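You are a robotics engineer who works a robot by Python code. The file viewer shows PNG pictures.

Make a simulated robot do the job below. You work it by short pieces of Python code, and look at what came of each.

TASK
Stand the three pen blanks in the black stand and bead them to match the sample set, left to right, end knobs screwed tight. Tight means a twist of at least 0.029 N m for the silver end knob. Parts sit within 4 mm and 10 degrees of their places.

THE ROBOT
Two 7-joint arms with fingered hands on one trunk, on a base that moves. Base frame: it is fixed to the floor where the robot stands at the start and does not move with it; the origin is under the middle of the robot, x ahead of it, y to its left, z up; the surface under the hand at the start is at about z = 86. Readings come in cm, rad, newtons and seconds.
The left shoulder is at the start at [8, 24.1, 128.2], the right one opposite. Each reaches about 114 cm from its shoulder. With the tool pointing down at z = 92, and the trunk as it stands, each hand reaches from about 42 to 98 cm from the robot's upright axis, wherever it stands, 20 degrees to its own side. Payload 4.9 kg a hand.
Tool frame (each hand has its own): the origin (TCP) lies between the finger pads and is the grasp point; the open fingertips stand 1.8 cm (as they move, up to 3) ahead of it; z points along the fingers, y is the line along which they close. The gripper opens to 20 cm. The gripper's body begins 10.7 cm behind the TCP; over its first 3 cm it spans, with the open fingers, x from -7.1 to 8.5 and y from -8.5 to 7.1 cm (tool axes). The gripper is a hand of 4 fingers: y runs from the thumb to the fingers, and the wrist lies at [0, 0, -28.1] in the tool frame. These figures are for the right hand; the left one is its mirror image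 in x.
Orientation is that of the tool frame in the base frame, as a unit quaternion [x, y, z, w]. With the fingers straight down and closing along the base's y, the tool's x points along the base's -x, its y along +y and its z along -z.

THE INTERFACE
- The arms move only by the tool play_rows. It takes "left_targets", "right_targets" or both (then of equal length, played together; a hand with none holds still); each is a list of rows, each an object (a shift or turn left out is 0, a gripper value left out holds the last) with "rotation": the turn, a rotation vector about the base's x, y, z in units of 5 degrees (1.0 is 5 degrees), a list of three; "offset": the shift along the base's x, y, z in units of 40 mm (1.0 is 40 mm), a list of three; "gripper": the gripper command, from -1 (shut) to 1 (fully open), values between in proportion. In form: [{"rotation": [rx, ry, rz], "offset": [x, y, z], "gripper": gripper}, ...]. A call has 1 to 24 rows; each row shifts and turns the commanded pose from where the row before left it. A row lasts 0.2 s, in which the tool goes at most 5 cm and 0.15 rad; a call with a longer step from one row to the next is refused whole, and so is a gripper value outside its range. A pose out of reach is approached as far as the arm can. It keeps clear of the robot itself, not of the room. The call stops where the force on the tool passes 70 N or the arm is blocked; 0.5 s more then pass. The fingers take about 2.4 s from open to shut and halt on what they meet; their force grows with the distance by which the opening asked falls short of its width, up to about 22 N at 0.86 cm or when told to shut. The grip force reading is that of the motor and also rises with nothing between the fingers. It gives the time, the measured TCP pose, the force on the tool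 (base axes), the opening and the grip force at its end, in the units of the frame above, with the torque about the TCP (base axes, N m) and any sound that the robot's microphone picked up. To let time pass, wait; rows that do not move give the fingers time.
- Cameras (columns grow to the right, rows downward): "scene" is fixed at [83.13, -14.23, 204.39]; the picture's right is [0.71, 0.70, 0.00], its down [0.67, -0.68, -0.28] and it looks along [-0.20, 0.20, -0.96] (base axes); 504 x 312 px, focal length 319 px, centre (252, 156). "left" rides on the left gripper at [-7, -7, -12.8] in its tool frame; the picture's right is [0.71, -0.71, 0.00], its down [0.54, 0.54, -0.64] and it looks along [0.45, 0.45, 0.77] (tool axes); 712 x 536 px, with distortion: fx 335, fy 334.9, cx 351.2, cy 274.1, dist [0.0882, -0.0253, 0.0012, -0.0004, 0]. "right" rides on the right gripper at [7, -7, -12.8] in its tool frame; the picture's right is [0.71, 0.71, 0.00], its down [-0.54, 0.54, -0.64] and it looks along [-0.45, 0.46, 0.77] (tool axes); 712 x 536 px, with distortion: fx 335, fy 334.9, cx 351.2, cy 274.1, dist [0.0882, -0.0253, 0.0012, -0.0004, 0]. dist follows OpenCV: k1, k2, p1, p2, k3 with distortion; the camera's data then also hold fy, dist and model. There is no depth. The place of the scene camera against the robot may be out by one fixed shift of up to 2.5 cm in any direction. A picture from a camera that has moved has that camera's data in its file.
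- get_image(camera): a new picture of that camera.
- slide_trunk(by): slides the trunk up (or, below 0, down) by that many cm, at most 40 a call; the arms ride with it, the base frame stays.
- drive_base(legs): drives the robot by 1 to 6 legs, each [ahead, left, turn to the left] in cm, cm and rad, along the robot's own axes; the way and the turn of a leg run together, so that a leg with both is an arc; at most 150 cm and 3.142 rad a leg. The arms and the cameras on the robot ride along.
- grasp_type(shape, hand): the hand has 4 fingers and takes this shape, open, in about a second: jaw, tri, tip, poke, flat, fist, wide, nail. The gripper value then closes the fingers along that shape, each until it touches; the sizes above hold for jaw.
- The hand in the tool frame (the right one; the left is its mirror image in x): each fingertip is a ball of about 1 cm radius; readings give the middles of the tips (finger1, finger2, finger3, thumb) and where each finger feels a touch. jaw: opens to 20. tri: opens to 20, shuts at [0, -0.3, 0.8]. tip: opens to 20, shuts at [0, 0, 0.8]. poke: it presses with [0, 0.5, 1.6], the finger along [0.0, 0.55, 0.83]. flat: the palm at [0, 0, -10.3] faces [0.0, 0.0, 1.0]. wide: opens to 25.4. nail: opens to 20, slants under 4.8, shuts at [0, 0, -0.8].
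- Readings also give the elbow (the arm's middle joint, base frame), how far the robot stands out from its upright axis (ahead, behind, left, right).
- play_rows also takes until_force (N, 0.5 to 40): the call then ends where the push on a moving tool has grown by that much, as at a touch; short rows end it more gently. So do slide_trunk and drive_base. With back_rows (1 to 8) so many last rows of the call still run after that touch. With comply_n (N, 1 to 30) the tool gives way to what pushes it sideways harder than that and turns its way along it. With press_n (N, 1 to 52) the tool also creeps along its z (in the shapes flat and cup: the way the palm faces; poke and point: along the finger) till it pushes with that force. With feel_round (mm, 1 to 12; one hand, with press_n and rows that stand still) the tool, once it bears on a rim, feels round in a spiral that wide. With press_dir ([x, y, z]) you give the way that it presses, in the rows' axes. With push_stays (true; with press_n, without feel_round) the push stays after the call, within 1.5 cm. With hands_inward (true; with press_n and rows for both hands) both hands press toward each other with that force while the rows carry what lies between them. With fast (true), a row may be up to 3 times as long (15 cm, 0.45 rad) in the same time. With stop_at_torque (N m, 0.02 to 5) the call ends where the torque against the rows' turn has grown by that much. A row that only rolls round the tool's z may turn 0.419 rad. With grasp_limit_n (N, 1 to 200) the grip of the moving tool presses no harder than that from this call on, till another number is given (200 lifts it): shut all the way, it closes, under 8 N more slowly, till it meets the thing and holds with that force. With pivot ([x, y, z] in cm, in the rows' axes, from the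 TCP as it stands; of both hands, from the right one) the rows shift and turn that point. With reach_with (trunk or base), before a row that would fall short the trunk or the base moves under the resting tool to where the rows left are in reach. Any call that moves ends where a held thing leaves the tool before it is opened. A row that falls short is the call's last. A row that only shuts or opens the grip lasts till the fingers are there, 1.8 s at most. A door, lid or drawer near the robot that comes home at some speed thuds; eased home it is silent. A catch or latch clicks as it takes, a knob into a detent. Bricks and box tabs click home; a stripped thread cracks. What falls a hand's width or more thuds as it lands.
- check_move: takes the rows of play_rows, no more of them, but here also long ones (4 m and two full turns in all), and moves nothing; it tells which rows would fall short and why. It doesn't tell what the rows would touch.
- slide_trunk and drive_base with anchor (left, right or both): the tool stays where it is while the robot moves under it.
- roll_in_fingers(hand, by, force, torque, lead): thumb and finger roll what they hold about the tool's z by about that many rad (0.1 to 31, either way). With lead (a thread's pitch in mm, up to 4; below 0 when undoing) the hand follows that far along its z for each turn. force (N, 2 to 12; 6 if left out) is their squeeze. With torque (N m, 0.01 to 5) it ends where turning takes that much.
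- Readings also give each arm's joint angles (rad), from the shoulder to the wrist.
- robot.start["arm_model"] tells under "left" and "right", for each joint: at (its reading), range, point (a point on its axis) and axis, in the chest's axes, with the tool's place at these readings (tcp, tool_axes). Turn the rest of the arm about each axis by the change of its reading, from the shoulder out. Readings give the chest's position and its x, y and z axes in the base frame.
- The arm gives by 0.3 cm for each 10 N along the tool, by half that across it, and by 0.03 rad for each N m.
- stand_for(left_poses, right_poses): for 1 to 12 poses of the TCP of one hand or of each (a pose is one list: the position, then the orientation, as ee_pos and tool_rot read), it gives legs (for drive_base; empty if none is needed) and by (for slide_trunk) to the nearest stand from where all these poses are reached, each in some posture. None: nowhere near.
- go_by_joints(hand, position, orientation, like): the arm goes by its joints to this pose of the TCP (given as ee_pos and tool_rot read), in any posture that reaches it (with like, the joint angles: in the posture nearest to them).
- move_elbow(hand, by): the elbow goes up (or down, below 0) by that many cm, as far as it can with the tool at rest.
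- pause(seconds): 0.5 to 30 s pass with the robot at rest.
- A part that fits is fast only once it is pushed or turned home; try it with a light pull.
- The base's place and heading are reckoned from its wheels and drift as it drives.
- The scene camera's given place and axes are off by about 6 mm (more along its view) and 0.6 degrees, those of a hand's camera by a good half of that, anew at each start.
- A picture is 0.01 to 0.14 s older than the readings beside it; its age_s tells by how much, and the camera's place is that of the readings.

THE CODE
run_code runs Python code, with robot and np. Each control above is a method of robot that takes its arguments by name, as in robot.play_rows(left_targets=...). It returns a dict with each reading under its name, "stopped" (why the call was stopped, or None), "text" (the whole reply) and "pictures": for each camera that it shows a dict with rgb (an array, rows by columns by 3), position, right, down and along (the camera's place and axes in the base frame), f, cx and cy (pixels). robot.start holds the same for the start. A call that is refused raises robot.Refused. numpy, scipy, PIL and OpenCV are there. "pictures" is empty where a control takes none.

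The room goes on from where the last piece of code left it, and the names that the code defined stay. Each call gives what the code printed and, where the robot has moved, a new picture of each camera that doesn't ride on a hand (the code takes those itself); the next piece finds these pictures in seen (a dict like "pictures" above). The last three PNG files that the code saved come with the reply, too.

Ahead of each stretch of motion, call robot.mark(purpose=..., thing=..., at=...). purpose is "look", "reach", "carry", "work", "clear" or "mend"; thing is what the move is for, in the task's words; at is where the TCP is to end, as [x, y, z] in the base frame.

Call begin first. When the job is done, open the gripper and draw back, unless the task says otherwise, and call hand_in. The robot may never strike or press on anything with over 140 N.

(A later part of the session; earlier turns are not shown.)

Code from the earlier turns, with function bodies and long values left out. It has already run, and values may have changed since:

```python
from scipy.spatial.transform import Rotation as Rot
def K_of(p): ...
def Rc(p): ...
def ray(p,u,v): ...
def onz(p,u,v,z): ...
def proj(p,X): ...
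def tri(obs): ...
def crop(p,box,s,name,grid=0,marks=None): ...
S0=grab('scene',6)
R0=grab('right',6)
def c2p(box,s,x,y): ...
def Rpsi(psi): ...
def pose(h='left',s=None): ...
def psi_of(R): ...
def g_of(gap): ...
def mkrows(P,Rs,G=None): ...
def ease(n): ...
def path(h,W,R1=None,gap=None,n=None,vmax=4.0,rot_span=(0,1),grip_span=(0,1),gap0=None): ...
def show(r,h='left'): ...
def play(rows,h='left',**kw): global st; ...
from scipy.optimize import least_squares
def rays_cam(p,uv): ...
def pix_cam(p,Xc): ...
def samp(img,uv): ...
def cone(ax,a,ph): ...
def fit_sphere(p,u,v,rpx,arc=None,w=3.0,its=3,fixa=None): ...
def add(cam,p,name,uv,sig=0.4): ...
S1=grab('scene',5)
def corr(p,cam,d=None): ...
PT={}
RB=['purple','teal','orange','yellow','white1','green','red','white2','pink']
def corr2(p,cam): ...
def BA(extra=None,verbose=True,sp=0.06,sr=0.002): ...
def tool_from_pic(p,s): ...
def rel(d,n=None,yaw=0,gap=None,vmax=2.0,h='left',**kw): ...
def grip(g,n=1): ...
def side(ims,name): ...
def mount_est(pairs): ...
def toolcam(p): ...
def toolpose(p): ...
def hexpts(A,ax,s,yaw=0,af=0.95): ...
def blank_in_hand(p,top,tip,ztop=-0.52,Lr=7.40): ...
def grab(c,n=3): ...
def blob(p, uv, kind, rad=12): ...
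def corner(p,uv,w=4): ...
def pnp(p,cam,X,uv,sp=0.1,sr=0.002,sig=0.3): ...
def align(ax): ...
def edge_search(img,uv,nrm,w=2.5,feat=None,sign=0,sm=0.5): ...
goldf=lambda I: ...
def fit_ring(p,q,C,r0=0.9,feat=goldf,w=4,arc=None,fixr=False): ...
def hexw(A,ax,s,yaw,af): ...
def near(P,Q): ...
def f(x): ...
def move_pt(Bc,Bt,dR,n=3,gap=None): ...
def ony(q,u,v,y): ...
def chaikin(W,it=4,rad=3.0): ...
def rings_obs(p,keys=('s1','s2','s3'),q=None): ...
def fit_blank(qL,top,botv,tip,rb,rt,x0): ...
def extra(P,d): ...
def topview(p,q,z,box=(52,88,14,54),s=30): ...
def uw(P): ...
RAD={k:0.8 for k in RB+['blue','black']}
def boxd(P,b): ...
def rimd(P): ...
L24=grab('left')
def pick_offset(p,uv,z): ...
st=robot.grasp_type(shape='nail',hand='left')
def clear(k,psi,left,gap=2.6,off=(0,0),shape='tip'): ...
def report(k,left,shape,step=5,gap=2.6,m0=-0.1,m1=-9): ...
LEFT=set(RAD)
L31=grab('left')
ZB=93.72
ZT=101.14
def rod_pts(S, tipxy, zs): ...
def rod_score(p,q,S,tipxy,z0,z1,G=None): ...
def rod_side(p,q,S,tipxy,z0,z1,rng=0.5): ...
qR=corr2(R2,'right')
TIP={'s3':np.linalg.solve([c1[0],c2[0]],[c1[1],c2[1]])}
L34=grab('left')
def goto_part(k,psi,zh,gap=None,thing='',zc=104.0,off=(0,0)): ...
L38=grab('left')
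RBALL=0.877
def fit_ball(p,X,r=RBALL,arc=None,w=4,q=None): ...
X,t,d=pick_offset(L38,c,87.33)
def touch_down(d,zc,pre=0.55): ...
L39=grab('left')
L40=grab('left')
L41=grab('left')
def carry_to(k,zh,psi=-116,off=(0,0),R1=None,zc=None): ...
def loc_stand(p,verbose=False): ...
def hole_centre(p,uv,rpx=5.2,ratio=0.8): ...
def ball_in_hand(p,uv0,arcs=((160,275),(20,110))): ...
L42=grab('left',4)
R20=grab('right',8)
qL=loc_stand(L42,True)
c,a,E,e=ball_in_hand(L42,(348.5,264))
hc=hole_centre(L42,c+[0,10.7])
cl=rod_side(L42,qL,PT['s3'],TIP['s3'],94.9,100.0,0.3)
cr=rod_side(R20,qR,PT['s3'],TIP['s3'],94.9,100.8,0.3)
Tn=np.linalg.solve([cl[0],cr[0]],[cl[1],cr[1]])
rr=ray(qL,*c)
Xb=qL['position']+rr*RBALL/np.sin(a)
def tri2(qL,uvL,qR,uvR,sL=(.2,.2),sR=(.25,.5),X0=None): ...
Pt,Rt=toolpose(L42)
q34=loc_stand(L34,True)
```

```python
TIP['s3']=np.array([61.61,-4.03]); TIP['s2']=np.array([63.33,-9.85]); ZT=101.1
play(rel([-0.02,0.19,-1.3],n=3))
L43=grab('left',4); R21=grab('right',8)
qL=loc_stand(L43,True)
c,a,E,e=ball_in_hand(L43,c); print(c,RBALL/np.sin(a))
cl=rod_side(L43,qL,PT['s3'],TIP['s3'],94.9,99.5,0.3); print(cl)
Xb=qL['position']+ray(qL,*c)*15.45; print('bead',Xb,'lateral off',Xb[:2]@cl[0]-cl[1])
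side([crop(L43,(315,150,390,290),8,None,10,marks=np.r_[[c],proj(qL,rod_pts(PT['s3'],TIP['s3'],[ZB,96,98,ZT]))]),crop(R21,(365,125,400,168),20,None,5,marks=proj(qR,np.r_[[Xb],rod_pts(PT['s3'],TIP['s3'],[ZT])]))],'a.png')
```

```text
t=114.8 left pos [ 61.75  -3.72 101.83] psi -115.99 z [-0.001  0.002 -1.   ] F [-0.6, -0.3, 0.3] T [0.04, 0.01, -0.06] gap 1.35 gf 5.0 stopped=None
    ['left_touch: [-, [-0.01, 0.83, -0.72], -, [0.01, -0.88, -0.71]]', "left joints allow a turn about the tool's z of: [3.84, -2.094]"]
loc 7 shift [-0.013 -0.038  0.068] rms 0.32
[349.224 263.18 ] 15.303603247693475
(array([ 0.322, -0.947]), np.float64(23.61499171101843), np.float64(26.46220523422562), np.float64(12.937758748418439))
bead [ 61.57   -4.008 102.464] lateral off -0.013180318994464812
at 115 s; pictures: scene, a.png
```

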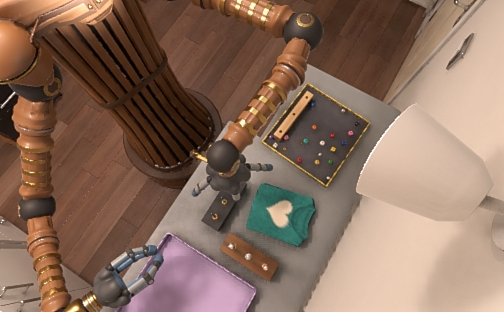

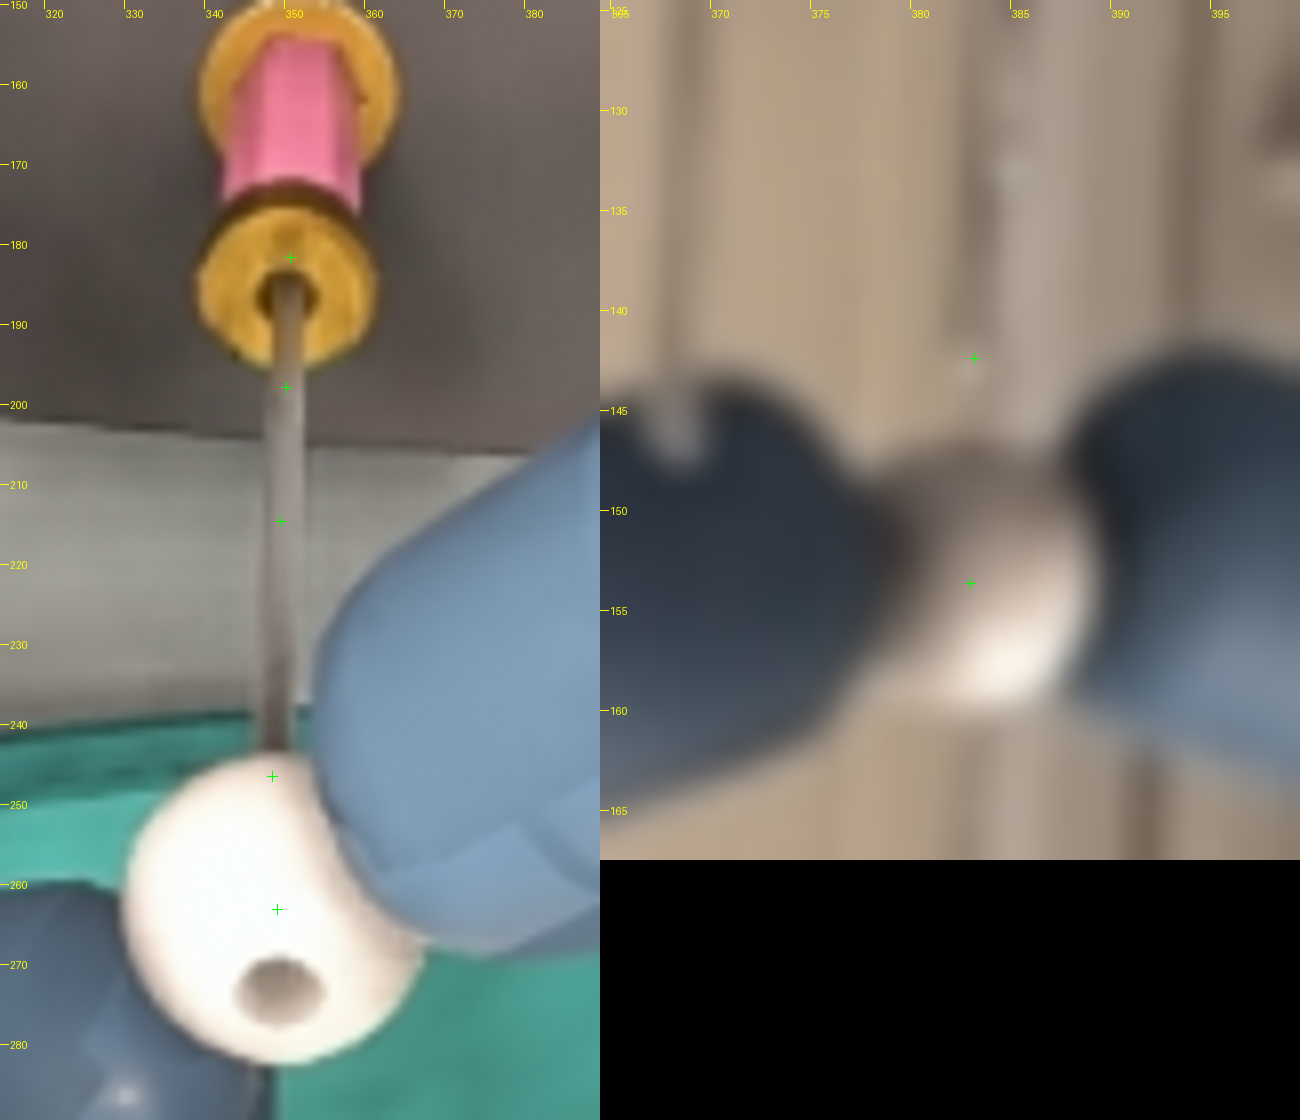

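```python
def thread(k,dz,d0=(0,0),slow=1.5,f=2.0):
    lean=(PT[k][:2]-TIP[k])/11.7
    rows=[]; n=int(np.ceil(slow/0.3))
    for i in range(n): rows.append({'offset':[(d0[0] if i==0 else 0)/4,(d0[1] if i==0 else 0)/4,-slow/n/4]})
    rest=dz-slow
    if rest>0:
        m=int(np.ceil(rest/0.5))
        for i in range(m): rows.append({'offset':[lean[0]*rest/m/4,lean[1]*rest/m/4,-rest/m/4]})
    return play(rows,until_force=f)
thread('s3',6.8,(0.02,0))
L44=grab('left'); R22=grab('right',4)
side([crop(L44,(315,200,390,340),7,None,10),crop(R22,(355,50,415,150),9,None,10)],'a.png')
```

```text
t=118.5 left pos [61.87 -3.66 95.14] psi -116.15 z [ 0.001  0.003 -1.   ] F [-0.5, 0.1, -1.4] T [0.01, 0.01, -0.01] gap 1.33 gf 5.3 stopped=None
    ['left_touch: [-, [0.08, 0.86, -0.66], -, [-0.11, -0.97, -0.62]]', "left joints allow a turn about the tool's z of: [3.84, -2.094]"]
at 119 s; pictures: scene, a.png
```

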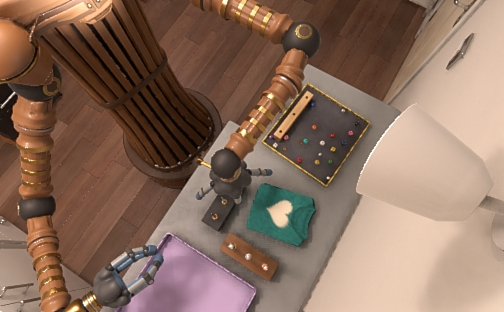

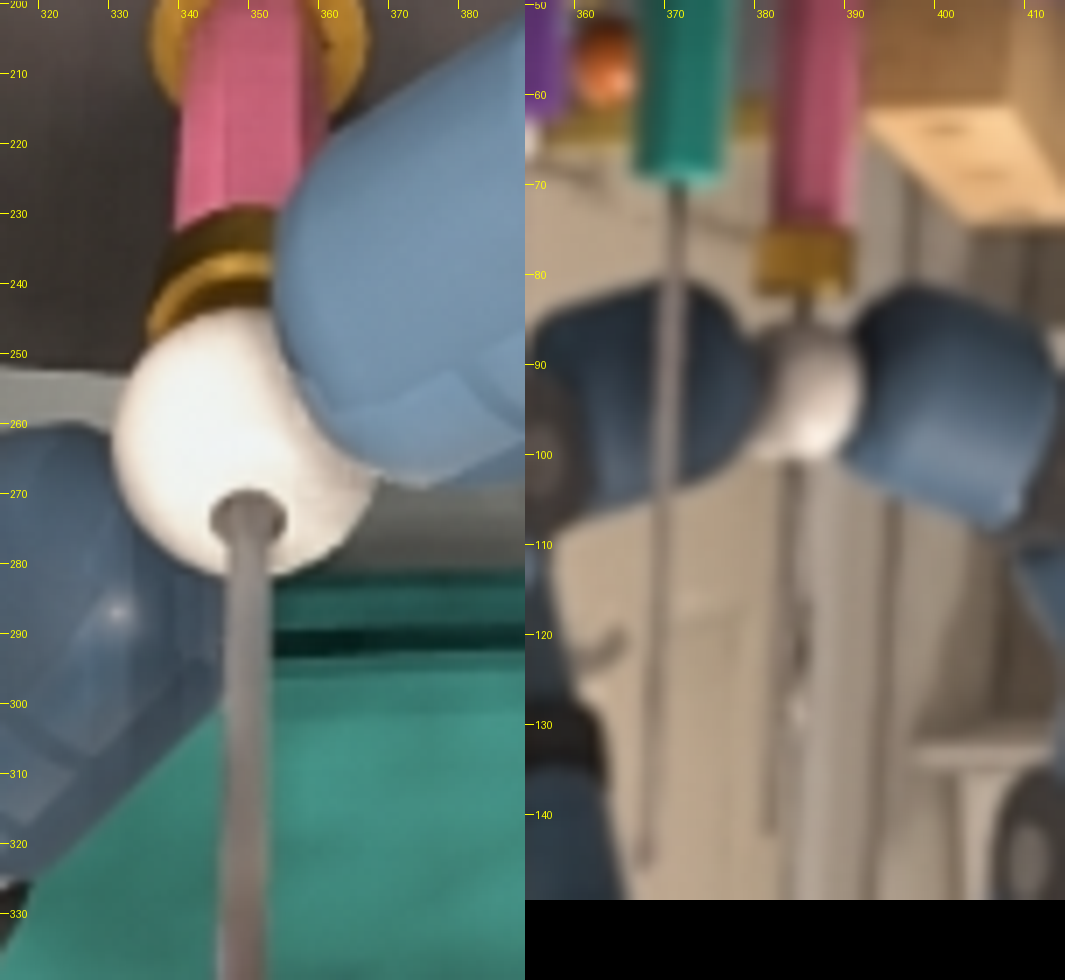

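```python
robot.mark(purpose='clear',thing='white round bead',at=[61.8,-3.7,104.5])
play(grip(g_of(2.7))); LEFT.discard('white2')
L45=grab('left'); R23=grab('right',6)
S2=grab('scene',3)
qs=corr(S0,'scene')
topview(S1,qs,88.0,box=(55,100,-25,30),s=18).save('a.png')
def rect(p,q,C,z,half=2.0,s=100):
    return topview(p,q,z,box=(C[0]-half,C[0]+half,C[1]-half,C[1]+half),s=s)
side([rect(L24,corr(L24,'left'),PT['rcube'],87.95),rect(L24,corr(L24,'left'),PT['wcube'],87.95),rect(L31,corr(L31,'left'),PT['ycube'],87.95)],'b.png')
print(tri([(corr(R0,'right'),420,180),(qs,263.5,183)]),tri([(corr(R0,'right'),374,281),(qs,313,199)]),tri([(corr(R0,'right'),420,180),(qR,341,41)]))
side([crop(R23,(355,50,415,150),9,None,10)],'c.png')
```

```text
t=120.0 left pos [61.88 -3.69 95.17] psi -116.15 z [-0.001  0.002 -1.   ] F [-0.6, 0.3, -1.1] T [-0.04, 0.02, 0.0] gap 2.74 gf 0.1 stopped=None
    ['left_mean force: [-0.23, 0.08, -0.01]', 'right_mean force: [0.3, 0.06, 0.03]', "left joints allow a turn about the tool's z of: [3.84, -2.094]"]
(array([68.145,  5.427, 87.921]), [array([-1.1, -0.1]), array([-0. , -0.4])]) (array([84.98 , 13.885, 88.888]), [array([-2.3, -0.4]), array([ 0.1, -1.1])]) (array([67.933,  4.994, 89.079]), [array([-0.5,  0.4]), array([ 0.6, -0.1])])
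at 120 s; pictures: scene, a.png, b.png, c.png
```

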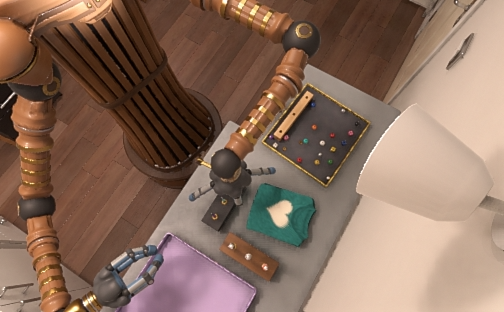

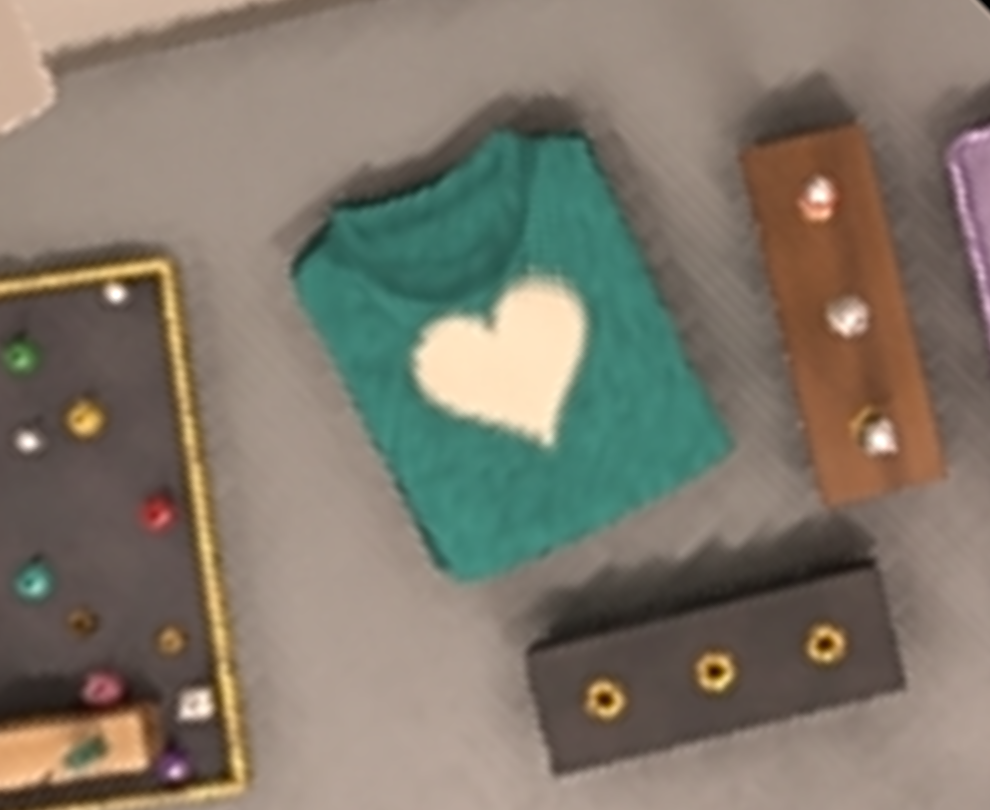

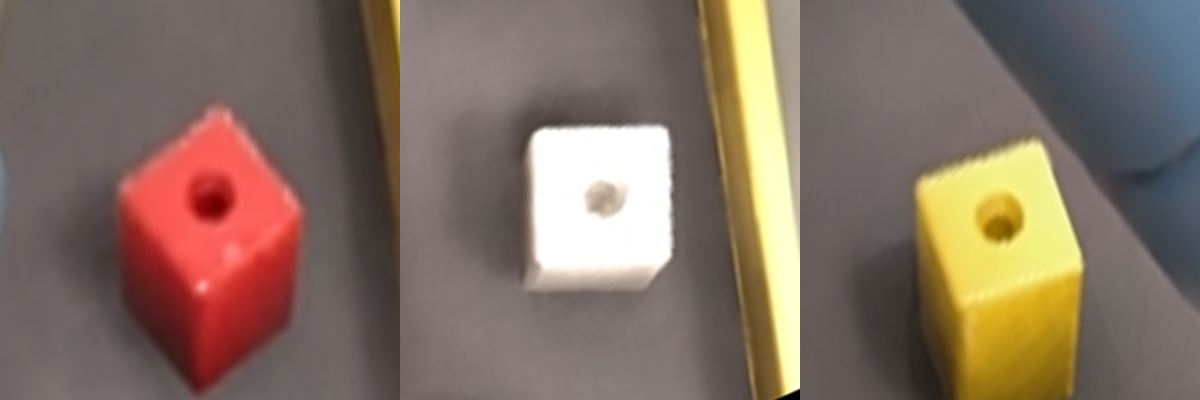

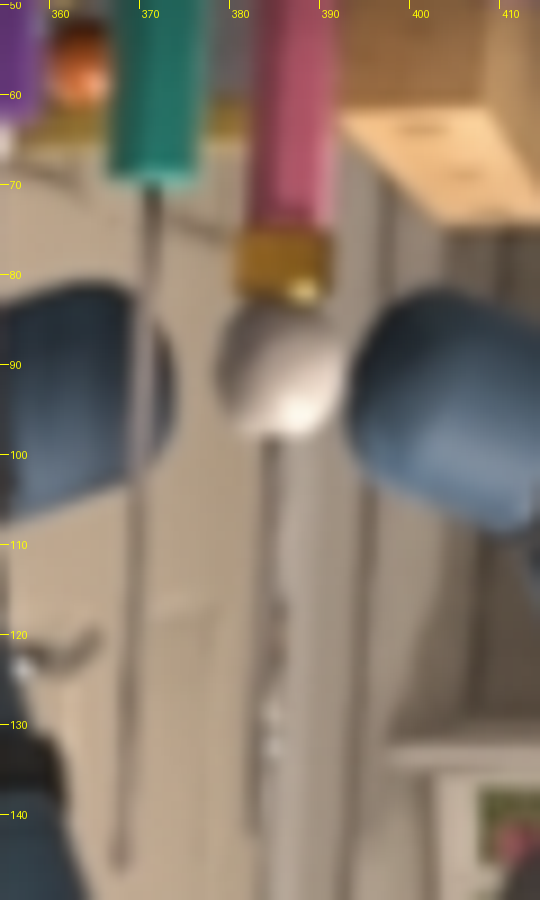

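```python
p,R=pose()
play(path('left',[[p[0],p[1],105.0]],vmax=3.0))
robot.mark(purpose='reach',thing='red cube bead',at=[71.4,21.6,88.4])
st=robot.grasp_type(shape='tip',hand='left'); show(st)
Rg=Rpsi(-58)*Rot.from_euler('y',-4,degrees=True); print(Rg.apply([-14.5,0,-1.3]),Rg.apply([14.5,0,-1.3]))
P=PT['rcube'][:2]+Rg.apply([0,0.2,0])[:2]
rows=path('left',[[68.5,15,104.5],[P[0],P[1],96],[P[0],P[1],93]],Rg,vmax=3.2); rows[0]['gripper']=g_of(2.5)
rows+=[{'offset':[0,0,-0.5/4]}]*3
print(len(rows)); play(rows); print(st['left_fingertips'])
L46=grab('left'); q=corr(L46,'left')
crop(L46,(0,0,712,536),2,'b.png',50); crop(L46,(280,170,420,310),7,'a.png',20,marks=proj(q,[np.r_[PT['rcube'][:2],88.0]]))
```

```text
t=121.5 left pos [ 61.94  -3.82 105.02] psi -116.15 z [-0.001  0.002 -1.   ] F [0.5, -0.4, -0.3] T [-0.02, 0.01, -0.01] gap 2.74 gf 0.0 stopped=None
    ["left joints allow a turn about the tool's z of: [3.84, -2.094]"]
t=122.4 left pos [ 61.95  -3.8  104.97] psi -116.15 z [-0.001  0.002 -1.   ] F [-0.1, -0.3, -0.5] T [-0.01, 0.02, 0.02] gap 19.18 gf 0.1 stopped=None
[  7.617 -12.19    2.308] [-7.713 12.344  0.285]
18
t=126.4 left pos [71.29 21.56 91.43] psi -57.96 z [ 0.034 -0.058 -0.998] F [0.5, 0.1, -1.3] T [0.01, 0.01, 0.0] gap 2.36 gf 0.2 stopped=None
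    ["left joints allow a turn about the tool's z of: [4.363, -1.571]"]
[[-14.68, -0.01, -1.25], [0.01, 2.22, 0.87], [14.31, 0.0, -1.13], [0.0, -2.21, 0.92]]
at 126 s; pictures: scene, b.png, a.png
```

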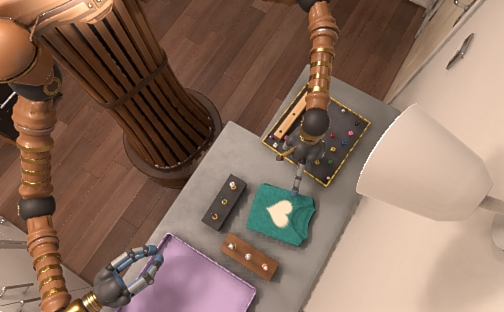

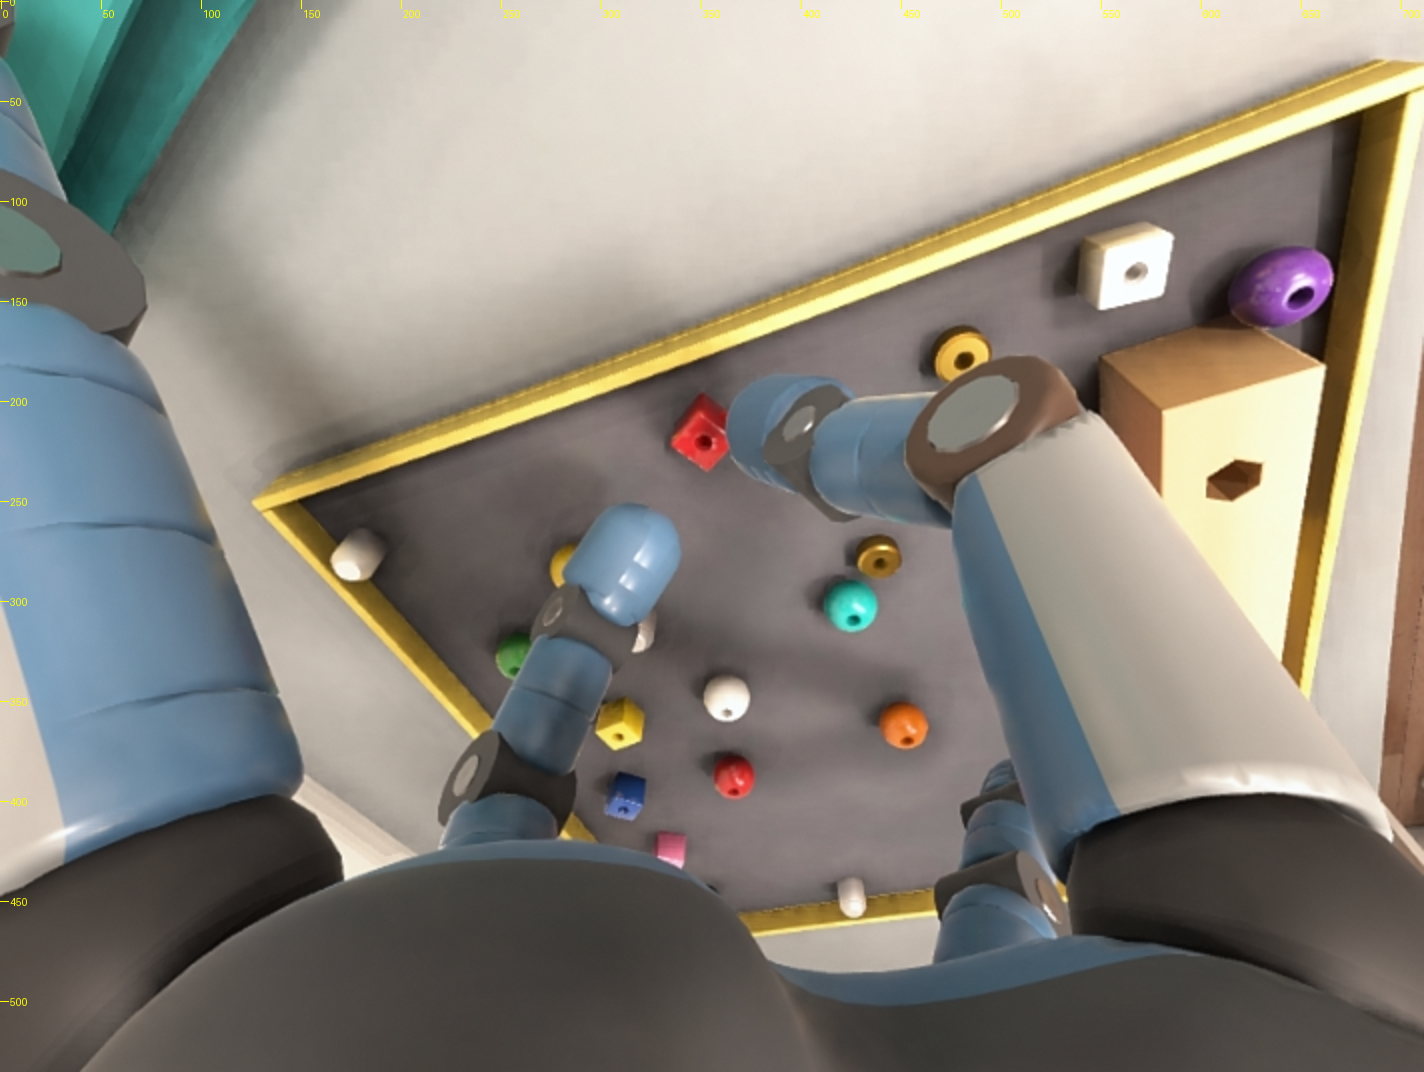

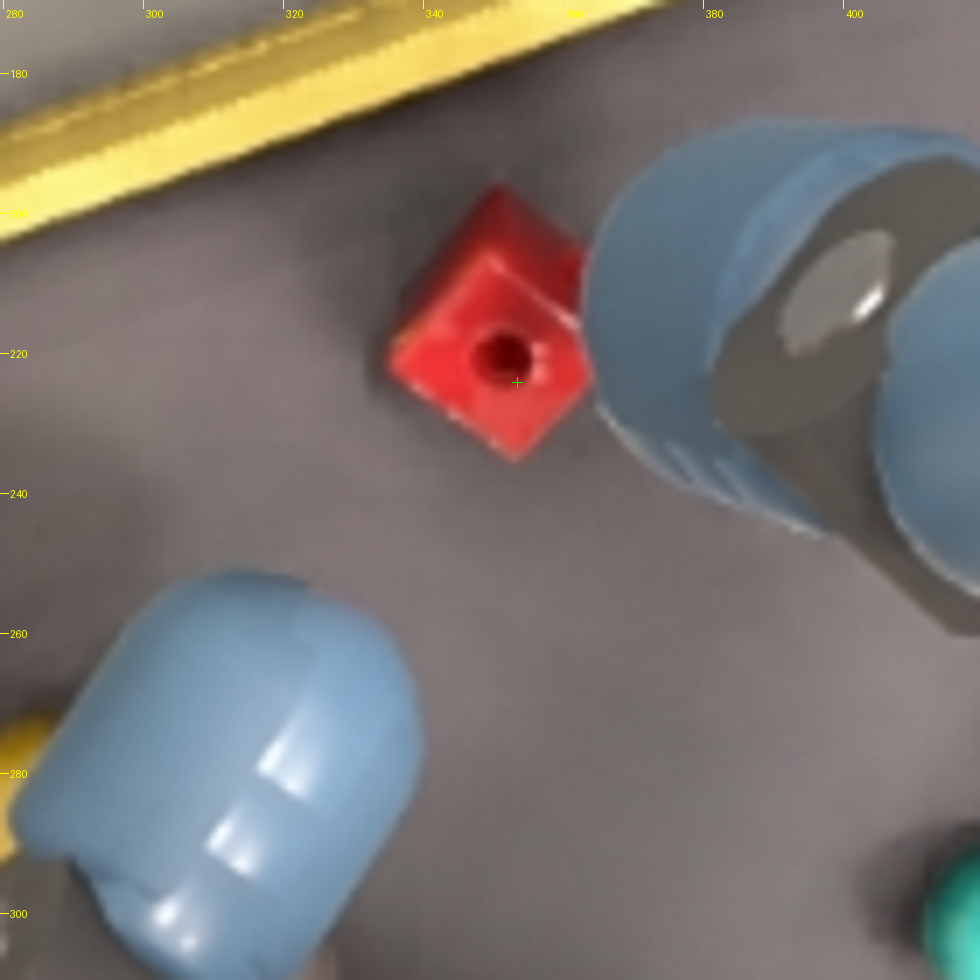

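```python
def pick_offset(p,uv,z,want=(0,0),zt=0.8):
    q=corr(p,'left'); X=onz(q,*uv,z); Pt,Rt=toolpose(p); d=X-(Pt+Rt.apply([want[0],want[1],zt])); return X,d
X,d=pick_offset(L46,c2p((280,170),7,502,356),88.0,want=(0,-0.2)); print(X,d)
touch_down(d,88.4); print(st['left_fingertips'])
L47=grab('left'); crop(L47,(300,200,400,300),7,'a.png',10); crop(L47,(0,0,712,536),2,'b.png',50)
```

```text
[71.397 21.237 88.   ] [ 0.173 -0.083 -2.575]
t=128.9 left pos [71.5  21.71 88.51] psi -58.05 z [ 0.04  -0.063 -0.997] F [-1.2, 0.2, 1.1] T [-0.04, -0.07, 0.02] gap 2.48 gf 0.1 stopped=stopped in row 8 (left hand): the force on the tool changed by as much as was asked; the commanded pose now lies on the row's line, as far along as the tool got
    ['left_touch: [[-14.61, 0.0, -0.56], -, -, -]', "left joints allow a turn about the tool's z of: [4.363, -1.571]", "stopped in row 8 (left hand): the force on the tool changed by as much as was asked; the commanded pose now lies on the row's line, as far along as the tool got"]
[[-14.73, -0.02, -1.45], [0.01, 2.22, 0.87], [14.44, 0.03, -1.06], [0.0, -2.32, 0.79]]
at 129 s; pictures: scene, a.png, b.png
```

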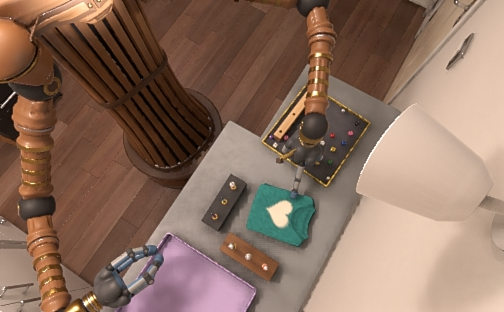

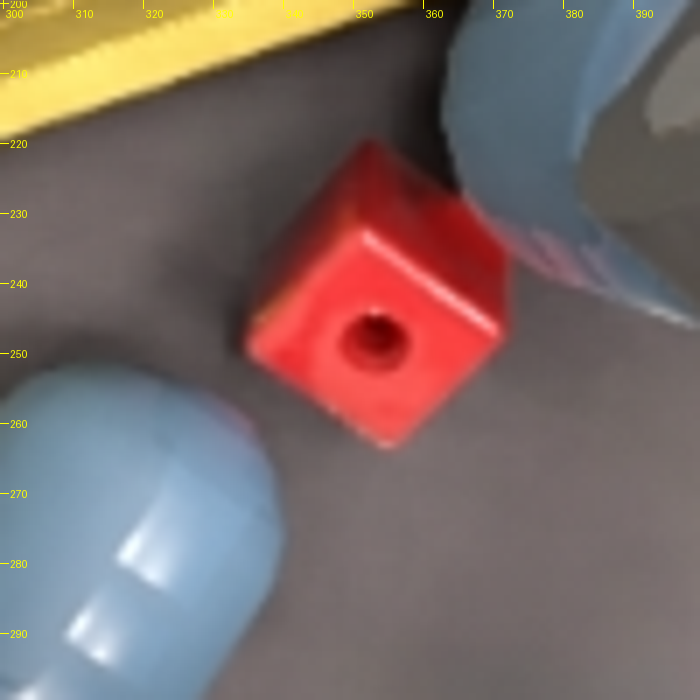

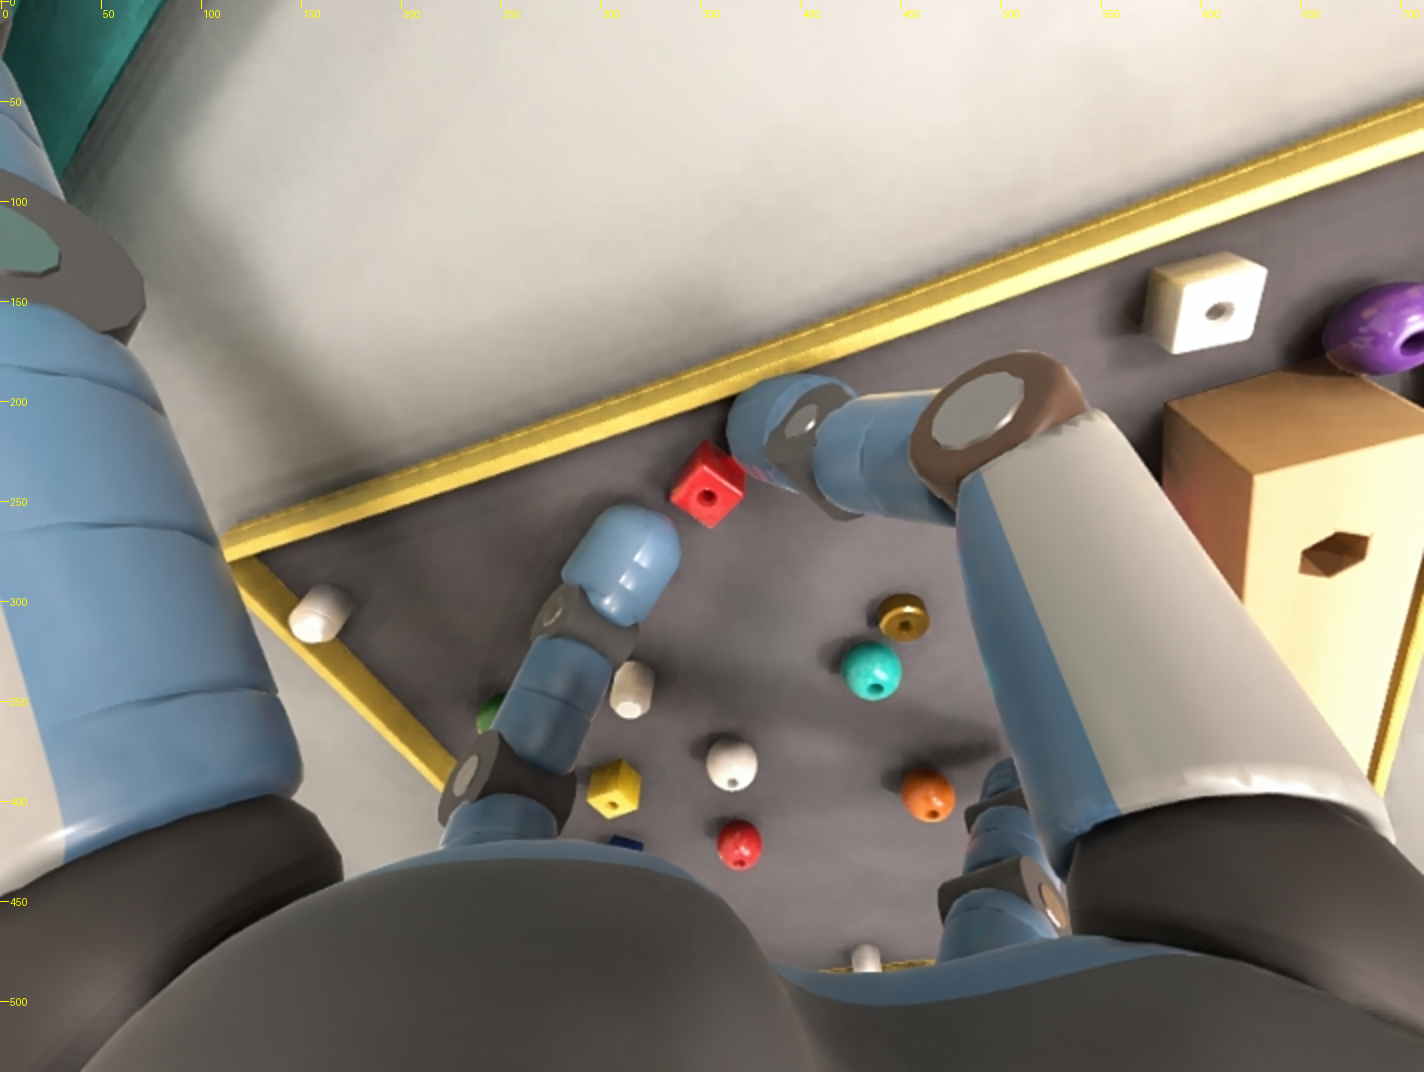

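```python
play(grip(-1),grasp_limit_n=6); print(st['left_fingertips'])
L48=grab('left')
robot.mark(purpose='carry',thing='red cube bead',at=[61.7,-3.9,99.5])
play([{'offset':[0,0,0.8/4]}]*4); print(st['left_fingertips'])
L49=grab('left'); side([crop(x,(315,210,390,290),8,None,10) for x in (L48,L49)],'a.png')
```

```text
t=130.2 left pos [71.52 21.67 88.57] psi -58.05 z [ 0.045 -0.071 -0.996] F [0.6, -0.6, 2.3] T [-0.32, -0.26, 0.02] gap 1.03 gf 6.2 stopped=None
    ['left_mean force: [0.16, -0.43, 1.75]', 'left_touch: [[-14.14, 0.02, -0.2], [-0.13, 0.6, 0.82], -, [0.01, -0.66, 0.82]]', 'right_mean force: [-0.5, 0.03, -0.09]', "left joints allow a turn about the tool's z of: [4.363, -1.571]"]
[[-14.3, -0.07, -0.93], [0.01, 1.47, 0.78], [13.6, 0.0, -0.41], [0.01, -1.42, 0.82]]
t=131.5 left pos [71.53 21.65 91.7 ] psi -57.95 z [ 0.038 -0.06  -0.997] F [-0.5, 0.8, -0.1] T [0.02, 0.03, 0.0] gap 0.91 gf 5.7 stopped=None
    ['left_touch: [-, [-0.16, 0.75, 0.77], -, [0.14, -0.67, 0.83]]', "left joints allow a turn about the tool's z of: [4.363, -1.571]"]
[[-11.77, 0.01, 0.47], [0.01, 1.47, 0.78], [11.61, -0.01, 0.72], [0.01, -1.42, 0.82]]
at 131 s; pictures: scene, a.png
```

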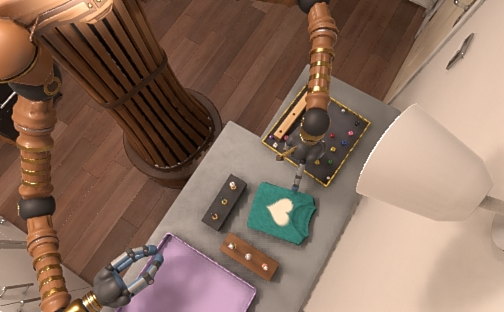

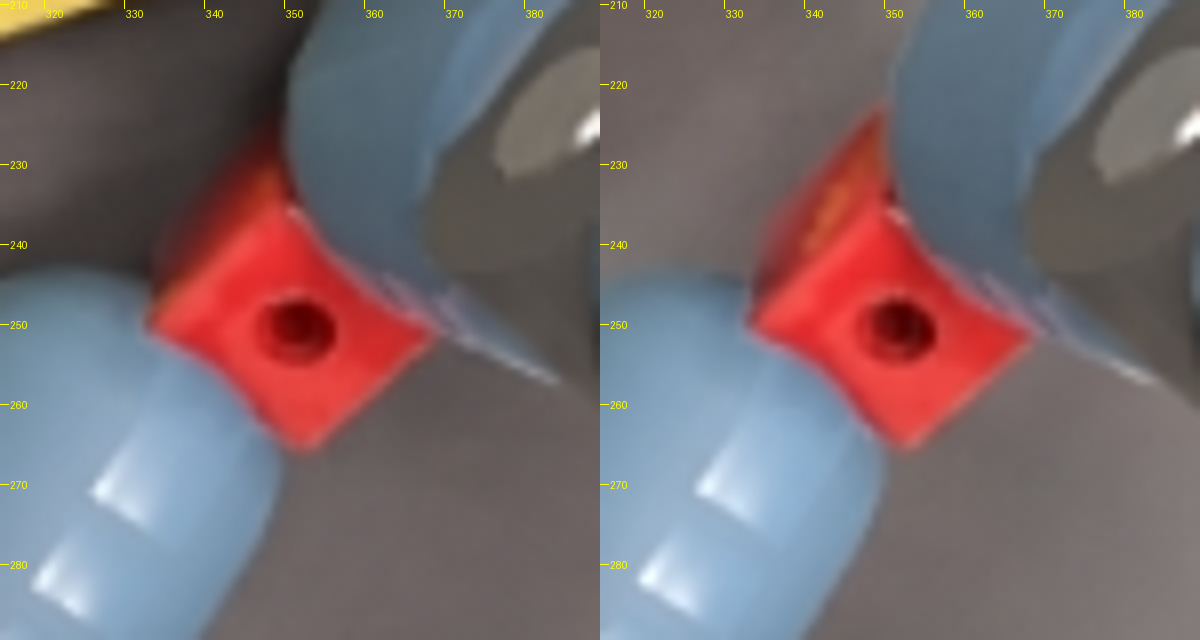

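```python
LEFT.discard('rcube')
Rgr=toolpose(L48)[1]; Rgr=Rot.from_euler('z',-116-psi_of(Rgr),degrees=True)*Rgr
cr=rod_side(R23,qR,PT['s3'],TIP['s3'],96.5,100.8,0.4); print(cr)
Rfree=grab('right',6); print(rod_side(Rfree,qR,PT['s3'],TIP['s3'],96.5,100.8,0.4))
TIP['s3']=np.array([61.75,-3.95])
o=Rgr.apply([0,0,1.2])[:2]
carry_to('s3',104.8,R1=Rgr,off=-o)
L50=grab('left',4); R24=grab('right',8)
qL=loc_stand(L50,True)
side([crop(L50,(315,130,390,280),8,None,10,marks=proj(qL,rod_pts(PT['s3'],TIP['s3'],[98,ZT]))),crop(R24,(365,115,400,178),19,None,5,marks=proj(qR,rod_pts(PT['s3'],TIP['s3'],[99,ZT])))],'a.png')
crop(Rfree,(340,60,400,160),10,'b.png',10)
```

```text
(array([1.   , 0.002]), np.float64(61.74117097096999), np.float64(32.858503596005896), np.float64(20.213876524766903))
(array([1.   , 0.002]), np.float64(61.751170970969994), np.float64(24.78408646305266), np.float64(17.737477687334824))
t=134.8 left pos [ 61.64  -3.92 104.72] psi -115.94 z [-0.042 -0.076 -0.996] F [-0.9, -0.9, -0.3] T [-0.01, 0.0, 0.02] gap 0.91 gf 5.7 stopped=None
    ['left_touch: [-, [-0.1, 0.65, 0.77], -, [0.15, -0.76, 0.82]]', "left joints allow a turn about the tool's z of: [3.84, -2.094]"]
loc 6 shift [-0.071  0.02   0.069] rms 0.77
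at 135 s; pictures: scene, a.png, b.png
```

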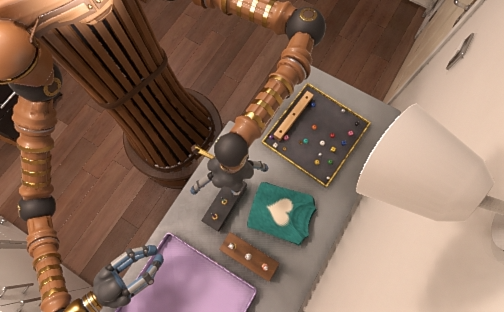

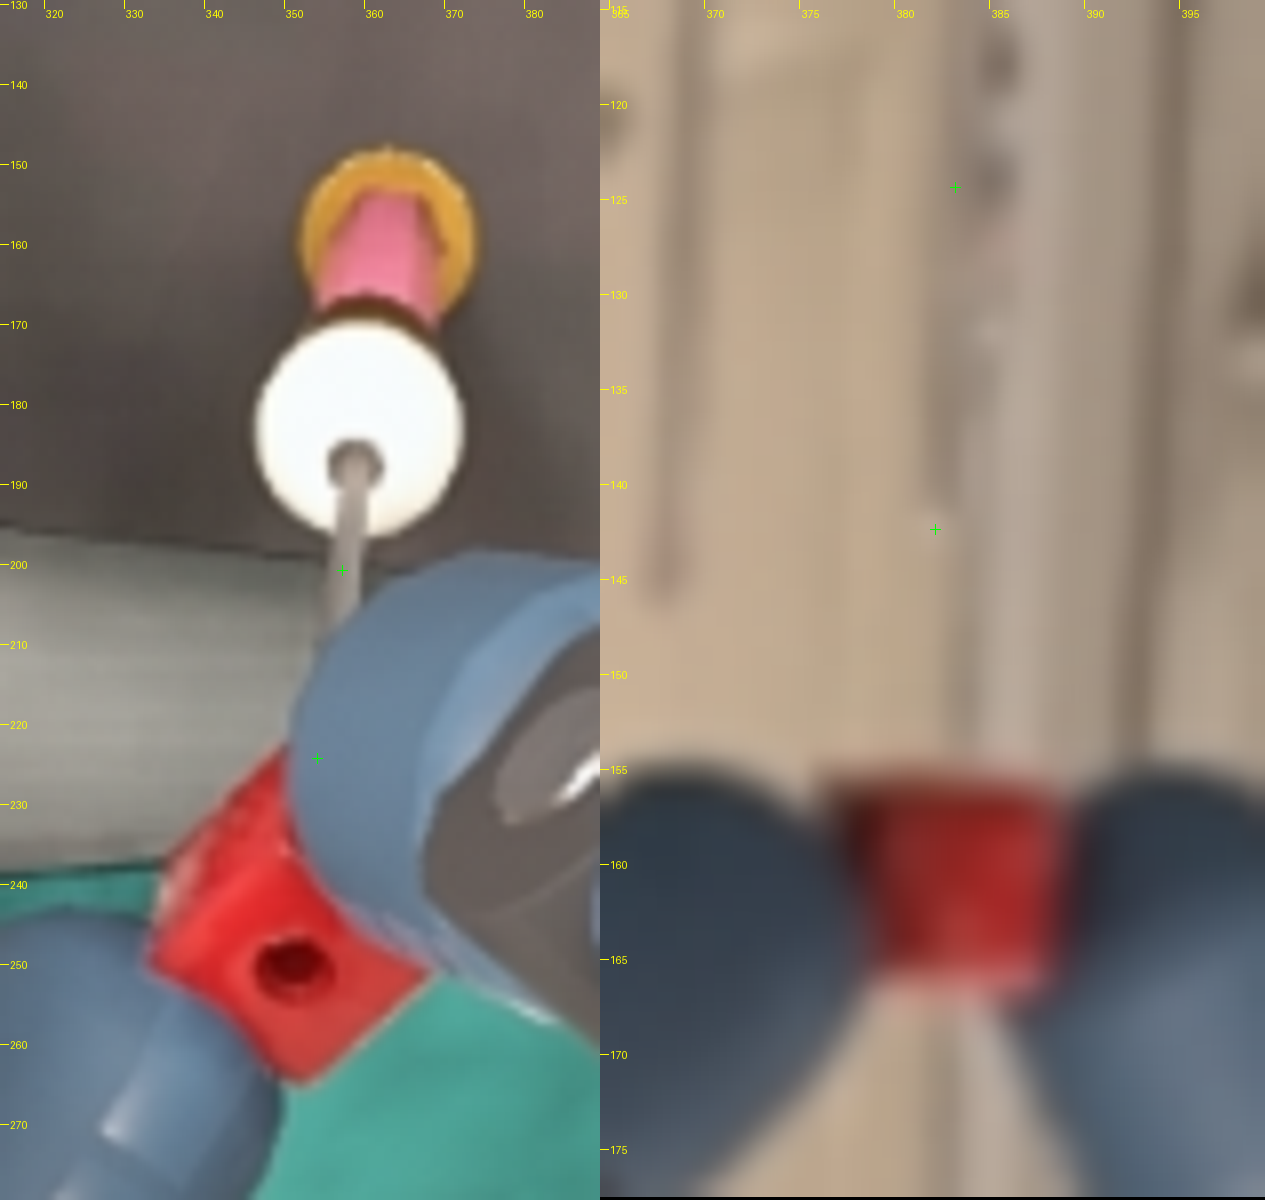

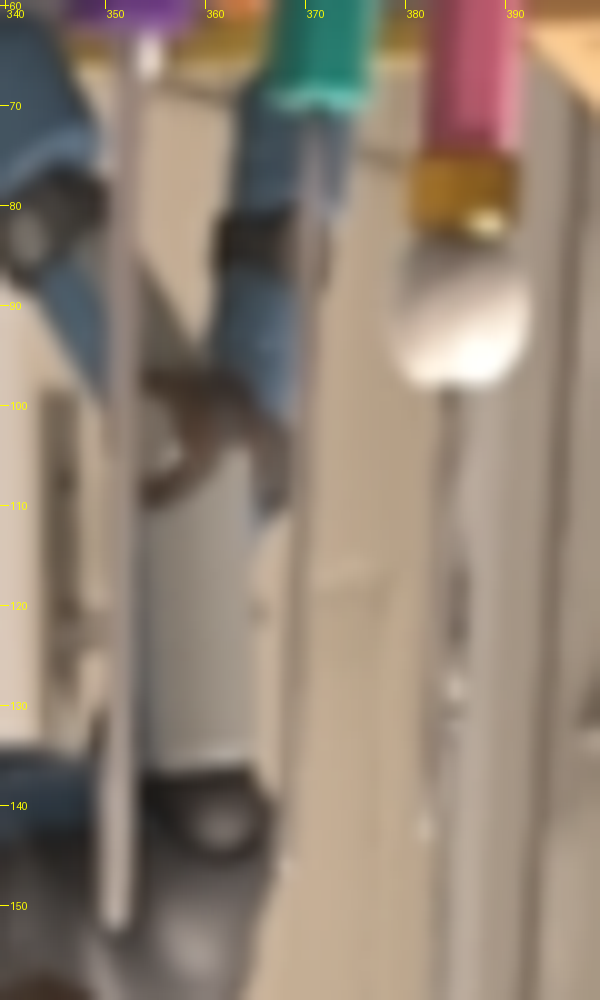

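```python
def fit_cube(qL,top,bot,hole,uvR,X0,yaw0,a=1.38):
    def model(x):
        Rm=Rot.from_rotvec([x[3],x[4],0])*Rot.from_euler('z',x[5]); s=np.array([[1,1],[1,-1],[-1,-1],[-1,1]])*(a/2-0.02)
        return x[:3]+Rm.apply(np.c_[s,[a/2]*4]),x[:3]+Rm.apply(np.c_[s,[-a/2]*4]),x[:3]+Rm.apply([0,0,a/2]),x[:3]+Rm.apply([0,0,-a/2])
    def f(x):
        T,B,H,Hb=model(x); o=[near(proj(qL,T),top)/.5,(proj(qL,H)-hole)/.25,x[3:5]/0.03]
        if len(bot): o.append(near(proj(qL,B),bot)/.6)
        if uvR is not None: o.append((proj(qR,x[:3])-uvR)/[.35,.4])
        return np.concatenate(o)
    s=least_squares(f,[*X0,0,0,np.radians(yaw0)]); print('cube',s.x[:3],'tilt',np.degrees(s.x[3:5]),'yaw',np.degrees(s.x[5]).round(1),'res',np.abs(s.fun).max().round(1)); return s.x,model(s.x)[3]
bx=(315,130); P_=lambda *xy:np.array(c2p(bx,8,*xy))
hc=hole_centre(L50,P_(294,969))[0]; print(hc)
x,Hb=fit_cube(qL,[P_(146,963),P_(302,1090),P_(433,972)],[P_(160,862)],hc,(383.0,161.2),[61.6,-4,103.5],-26)
cl=rod_side(L50,qL,PT['s3'],TIP['s3'],96.6,98.6,0.3); print(cl)
Tn=np.linalg.solve([cl[0],[1,0]],[cl[1],61.765]); print('tip',Tn,'hole',Hb,'d',Tn-Hb[:2])
cw,E,e=fit_ball(L50,rod_pts(PT['s3'],Tn,[95.25])[0],q=qL); print(cw,proj(qL,rod_pts(PT['s3'],Tn,[95.25])[0]))
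```

```text
[351.421 251.208]
cube [ 61.619  -3.997 103.42 ] tilt [0.219 0.752] yaw -23.7 res 3.6
(array([ 0.252, -0.968]), np.float64(19.325387256269902), np.float64(38.74675697117623), np.float64(18.17189932292912))
tip [61.765 -3.894] hole [ 61.61   -3.994 102.73 ] d [0.155 0.1  ]
[359.409 183.166] [359.921 184.182]
at 135 s; pictures: none, as the robot has not moved
```

```python
TIP['s3']=Tn
play(rel([0.17,0.09,-1.2],n=3))
L51=grab('left',4); R25=grab('right',8)
qL=loc_stand(L51,True)
x,Hb=fit_cube(qL,[P_(146,963),P_(302,1090),P_(433,972)],[P_(160,862)],hole_centre(L51,hc)[0],None,x[:3]-[0,0,1.2],-24)
cl=rod_side(L51,qL,PT['s3'],TIP['s3'],96.6,99.2,0.3); print(cl,'lat',Hb[:2]@cl[0]-cl[1],Hb)
side([crop(L51,(315,130,390,280),8,None,10,marks=proj(qL,np.r_[[Hb],rod_pts(PT['s3'],TIP['s3'],[98,ZT])])),crop(R25,(365,115,400,178),19,None,5,marks=proj(qR,np.r_[[Hb],rod_pts(PT['s3'],TIP['s3'],[99,ZT])]))],'a.png')
```

```text
t=135.7 left pos [ 62.02  -3.87 103.56] psi -115.93 z [-0.039 -0.076 -0.996] F [-0.2, -0.1, -0.4] T [-0.02, 0.01, 0.01] gap 0.88 gf 5.5 stopped=None
    ['left_touch: [-, [-0.11, 0.71, 0.82], -, [0.0, -0.74, 0.86]]', "left joints allow a turn about the tool's z of: [3.84, -2.094]"]
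loc 7 shift [0.03  0.014 0.144] rms 0.47
cube [ 62.333  -3.774 101.483] tilt [-0.791 -0.586] yaw -24.9 res 1.7
(array([ 0.251, -0.968]), np.float64(19.323827161779427), np.float64(28.171860451775576), np.float64(15.625516530467)) lat -0.02348614552301953 [ 62.34   -3.783 100.793]
at 136 s; pictures: scene, a.png
```

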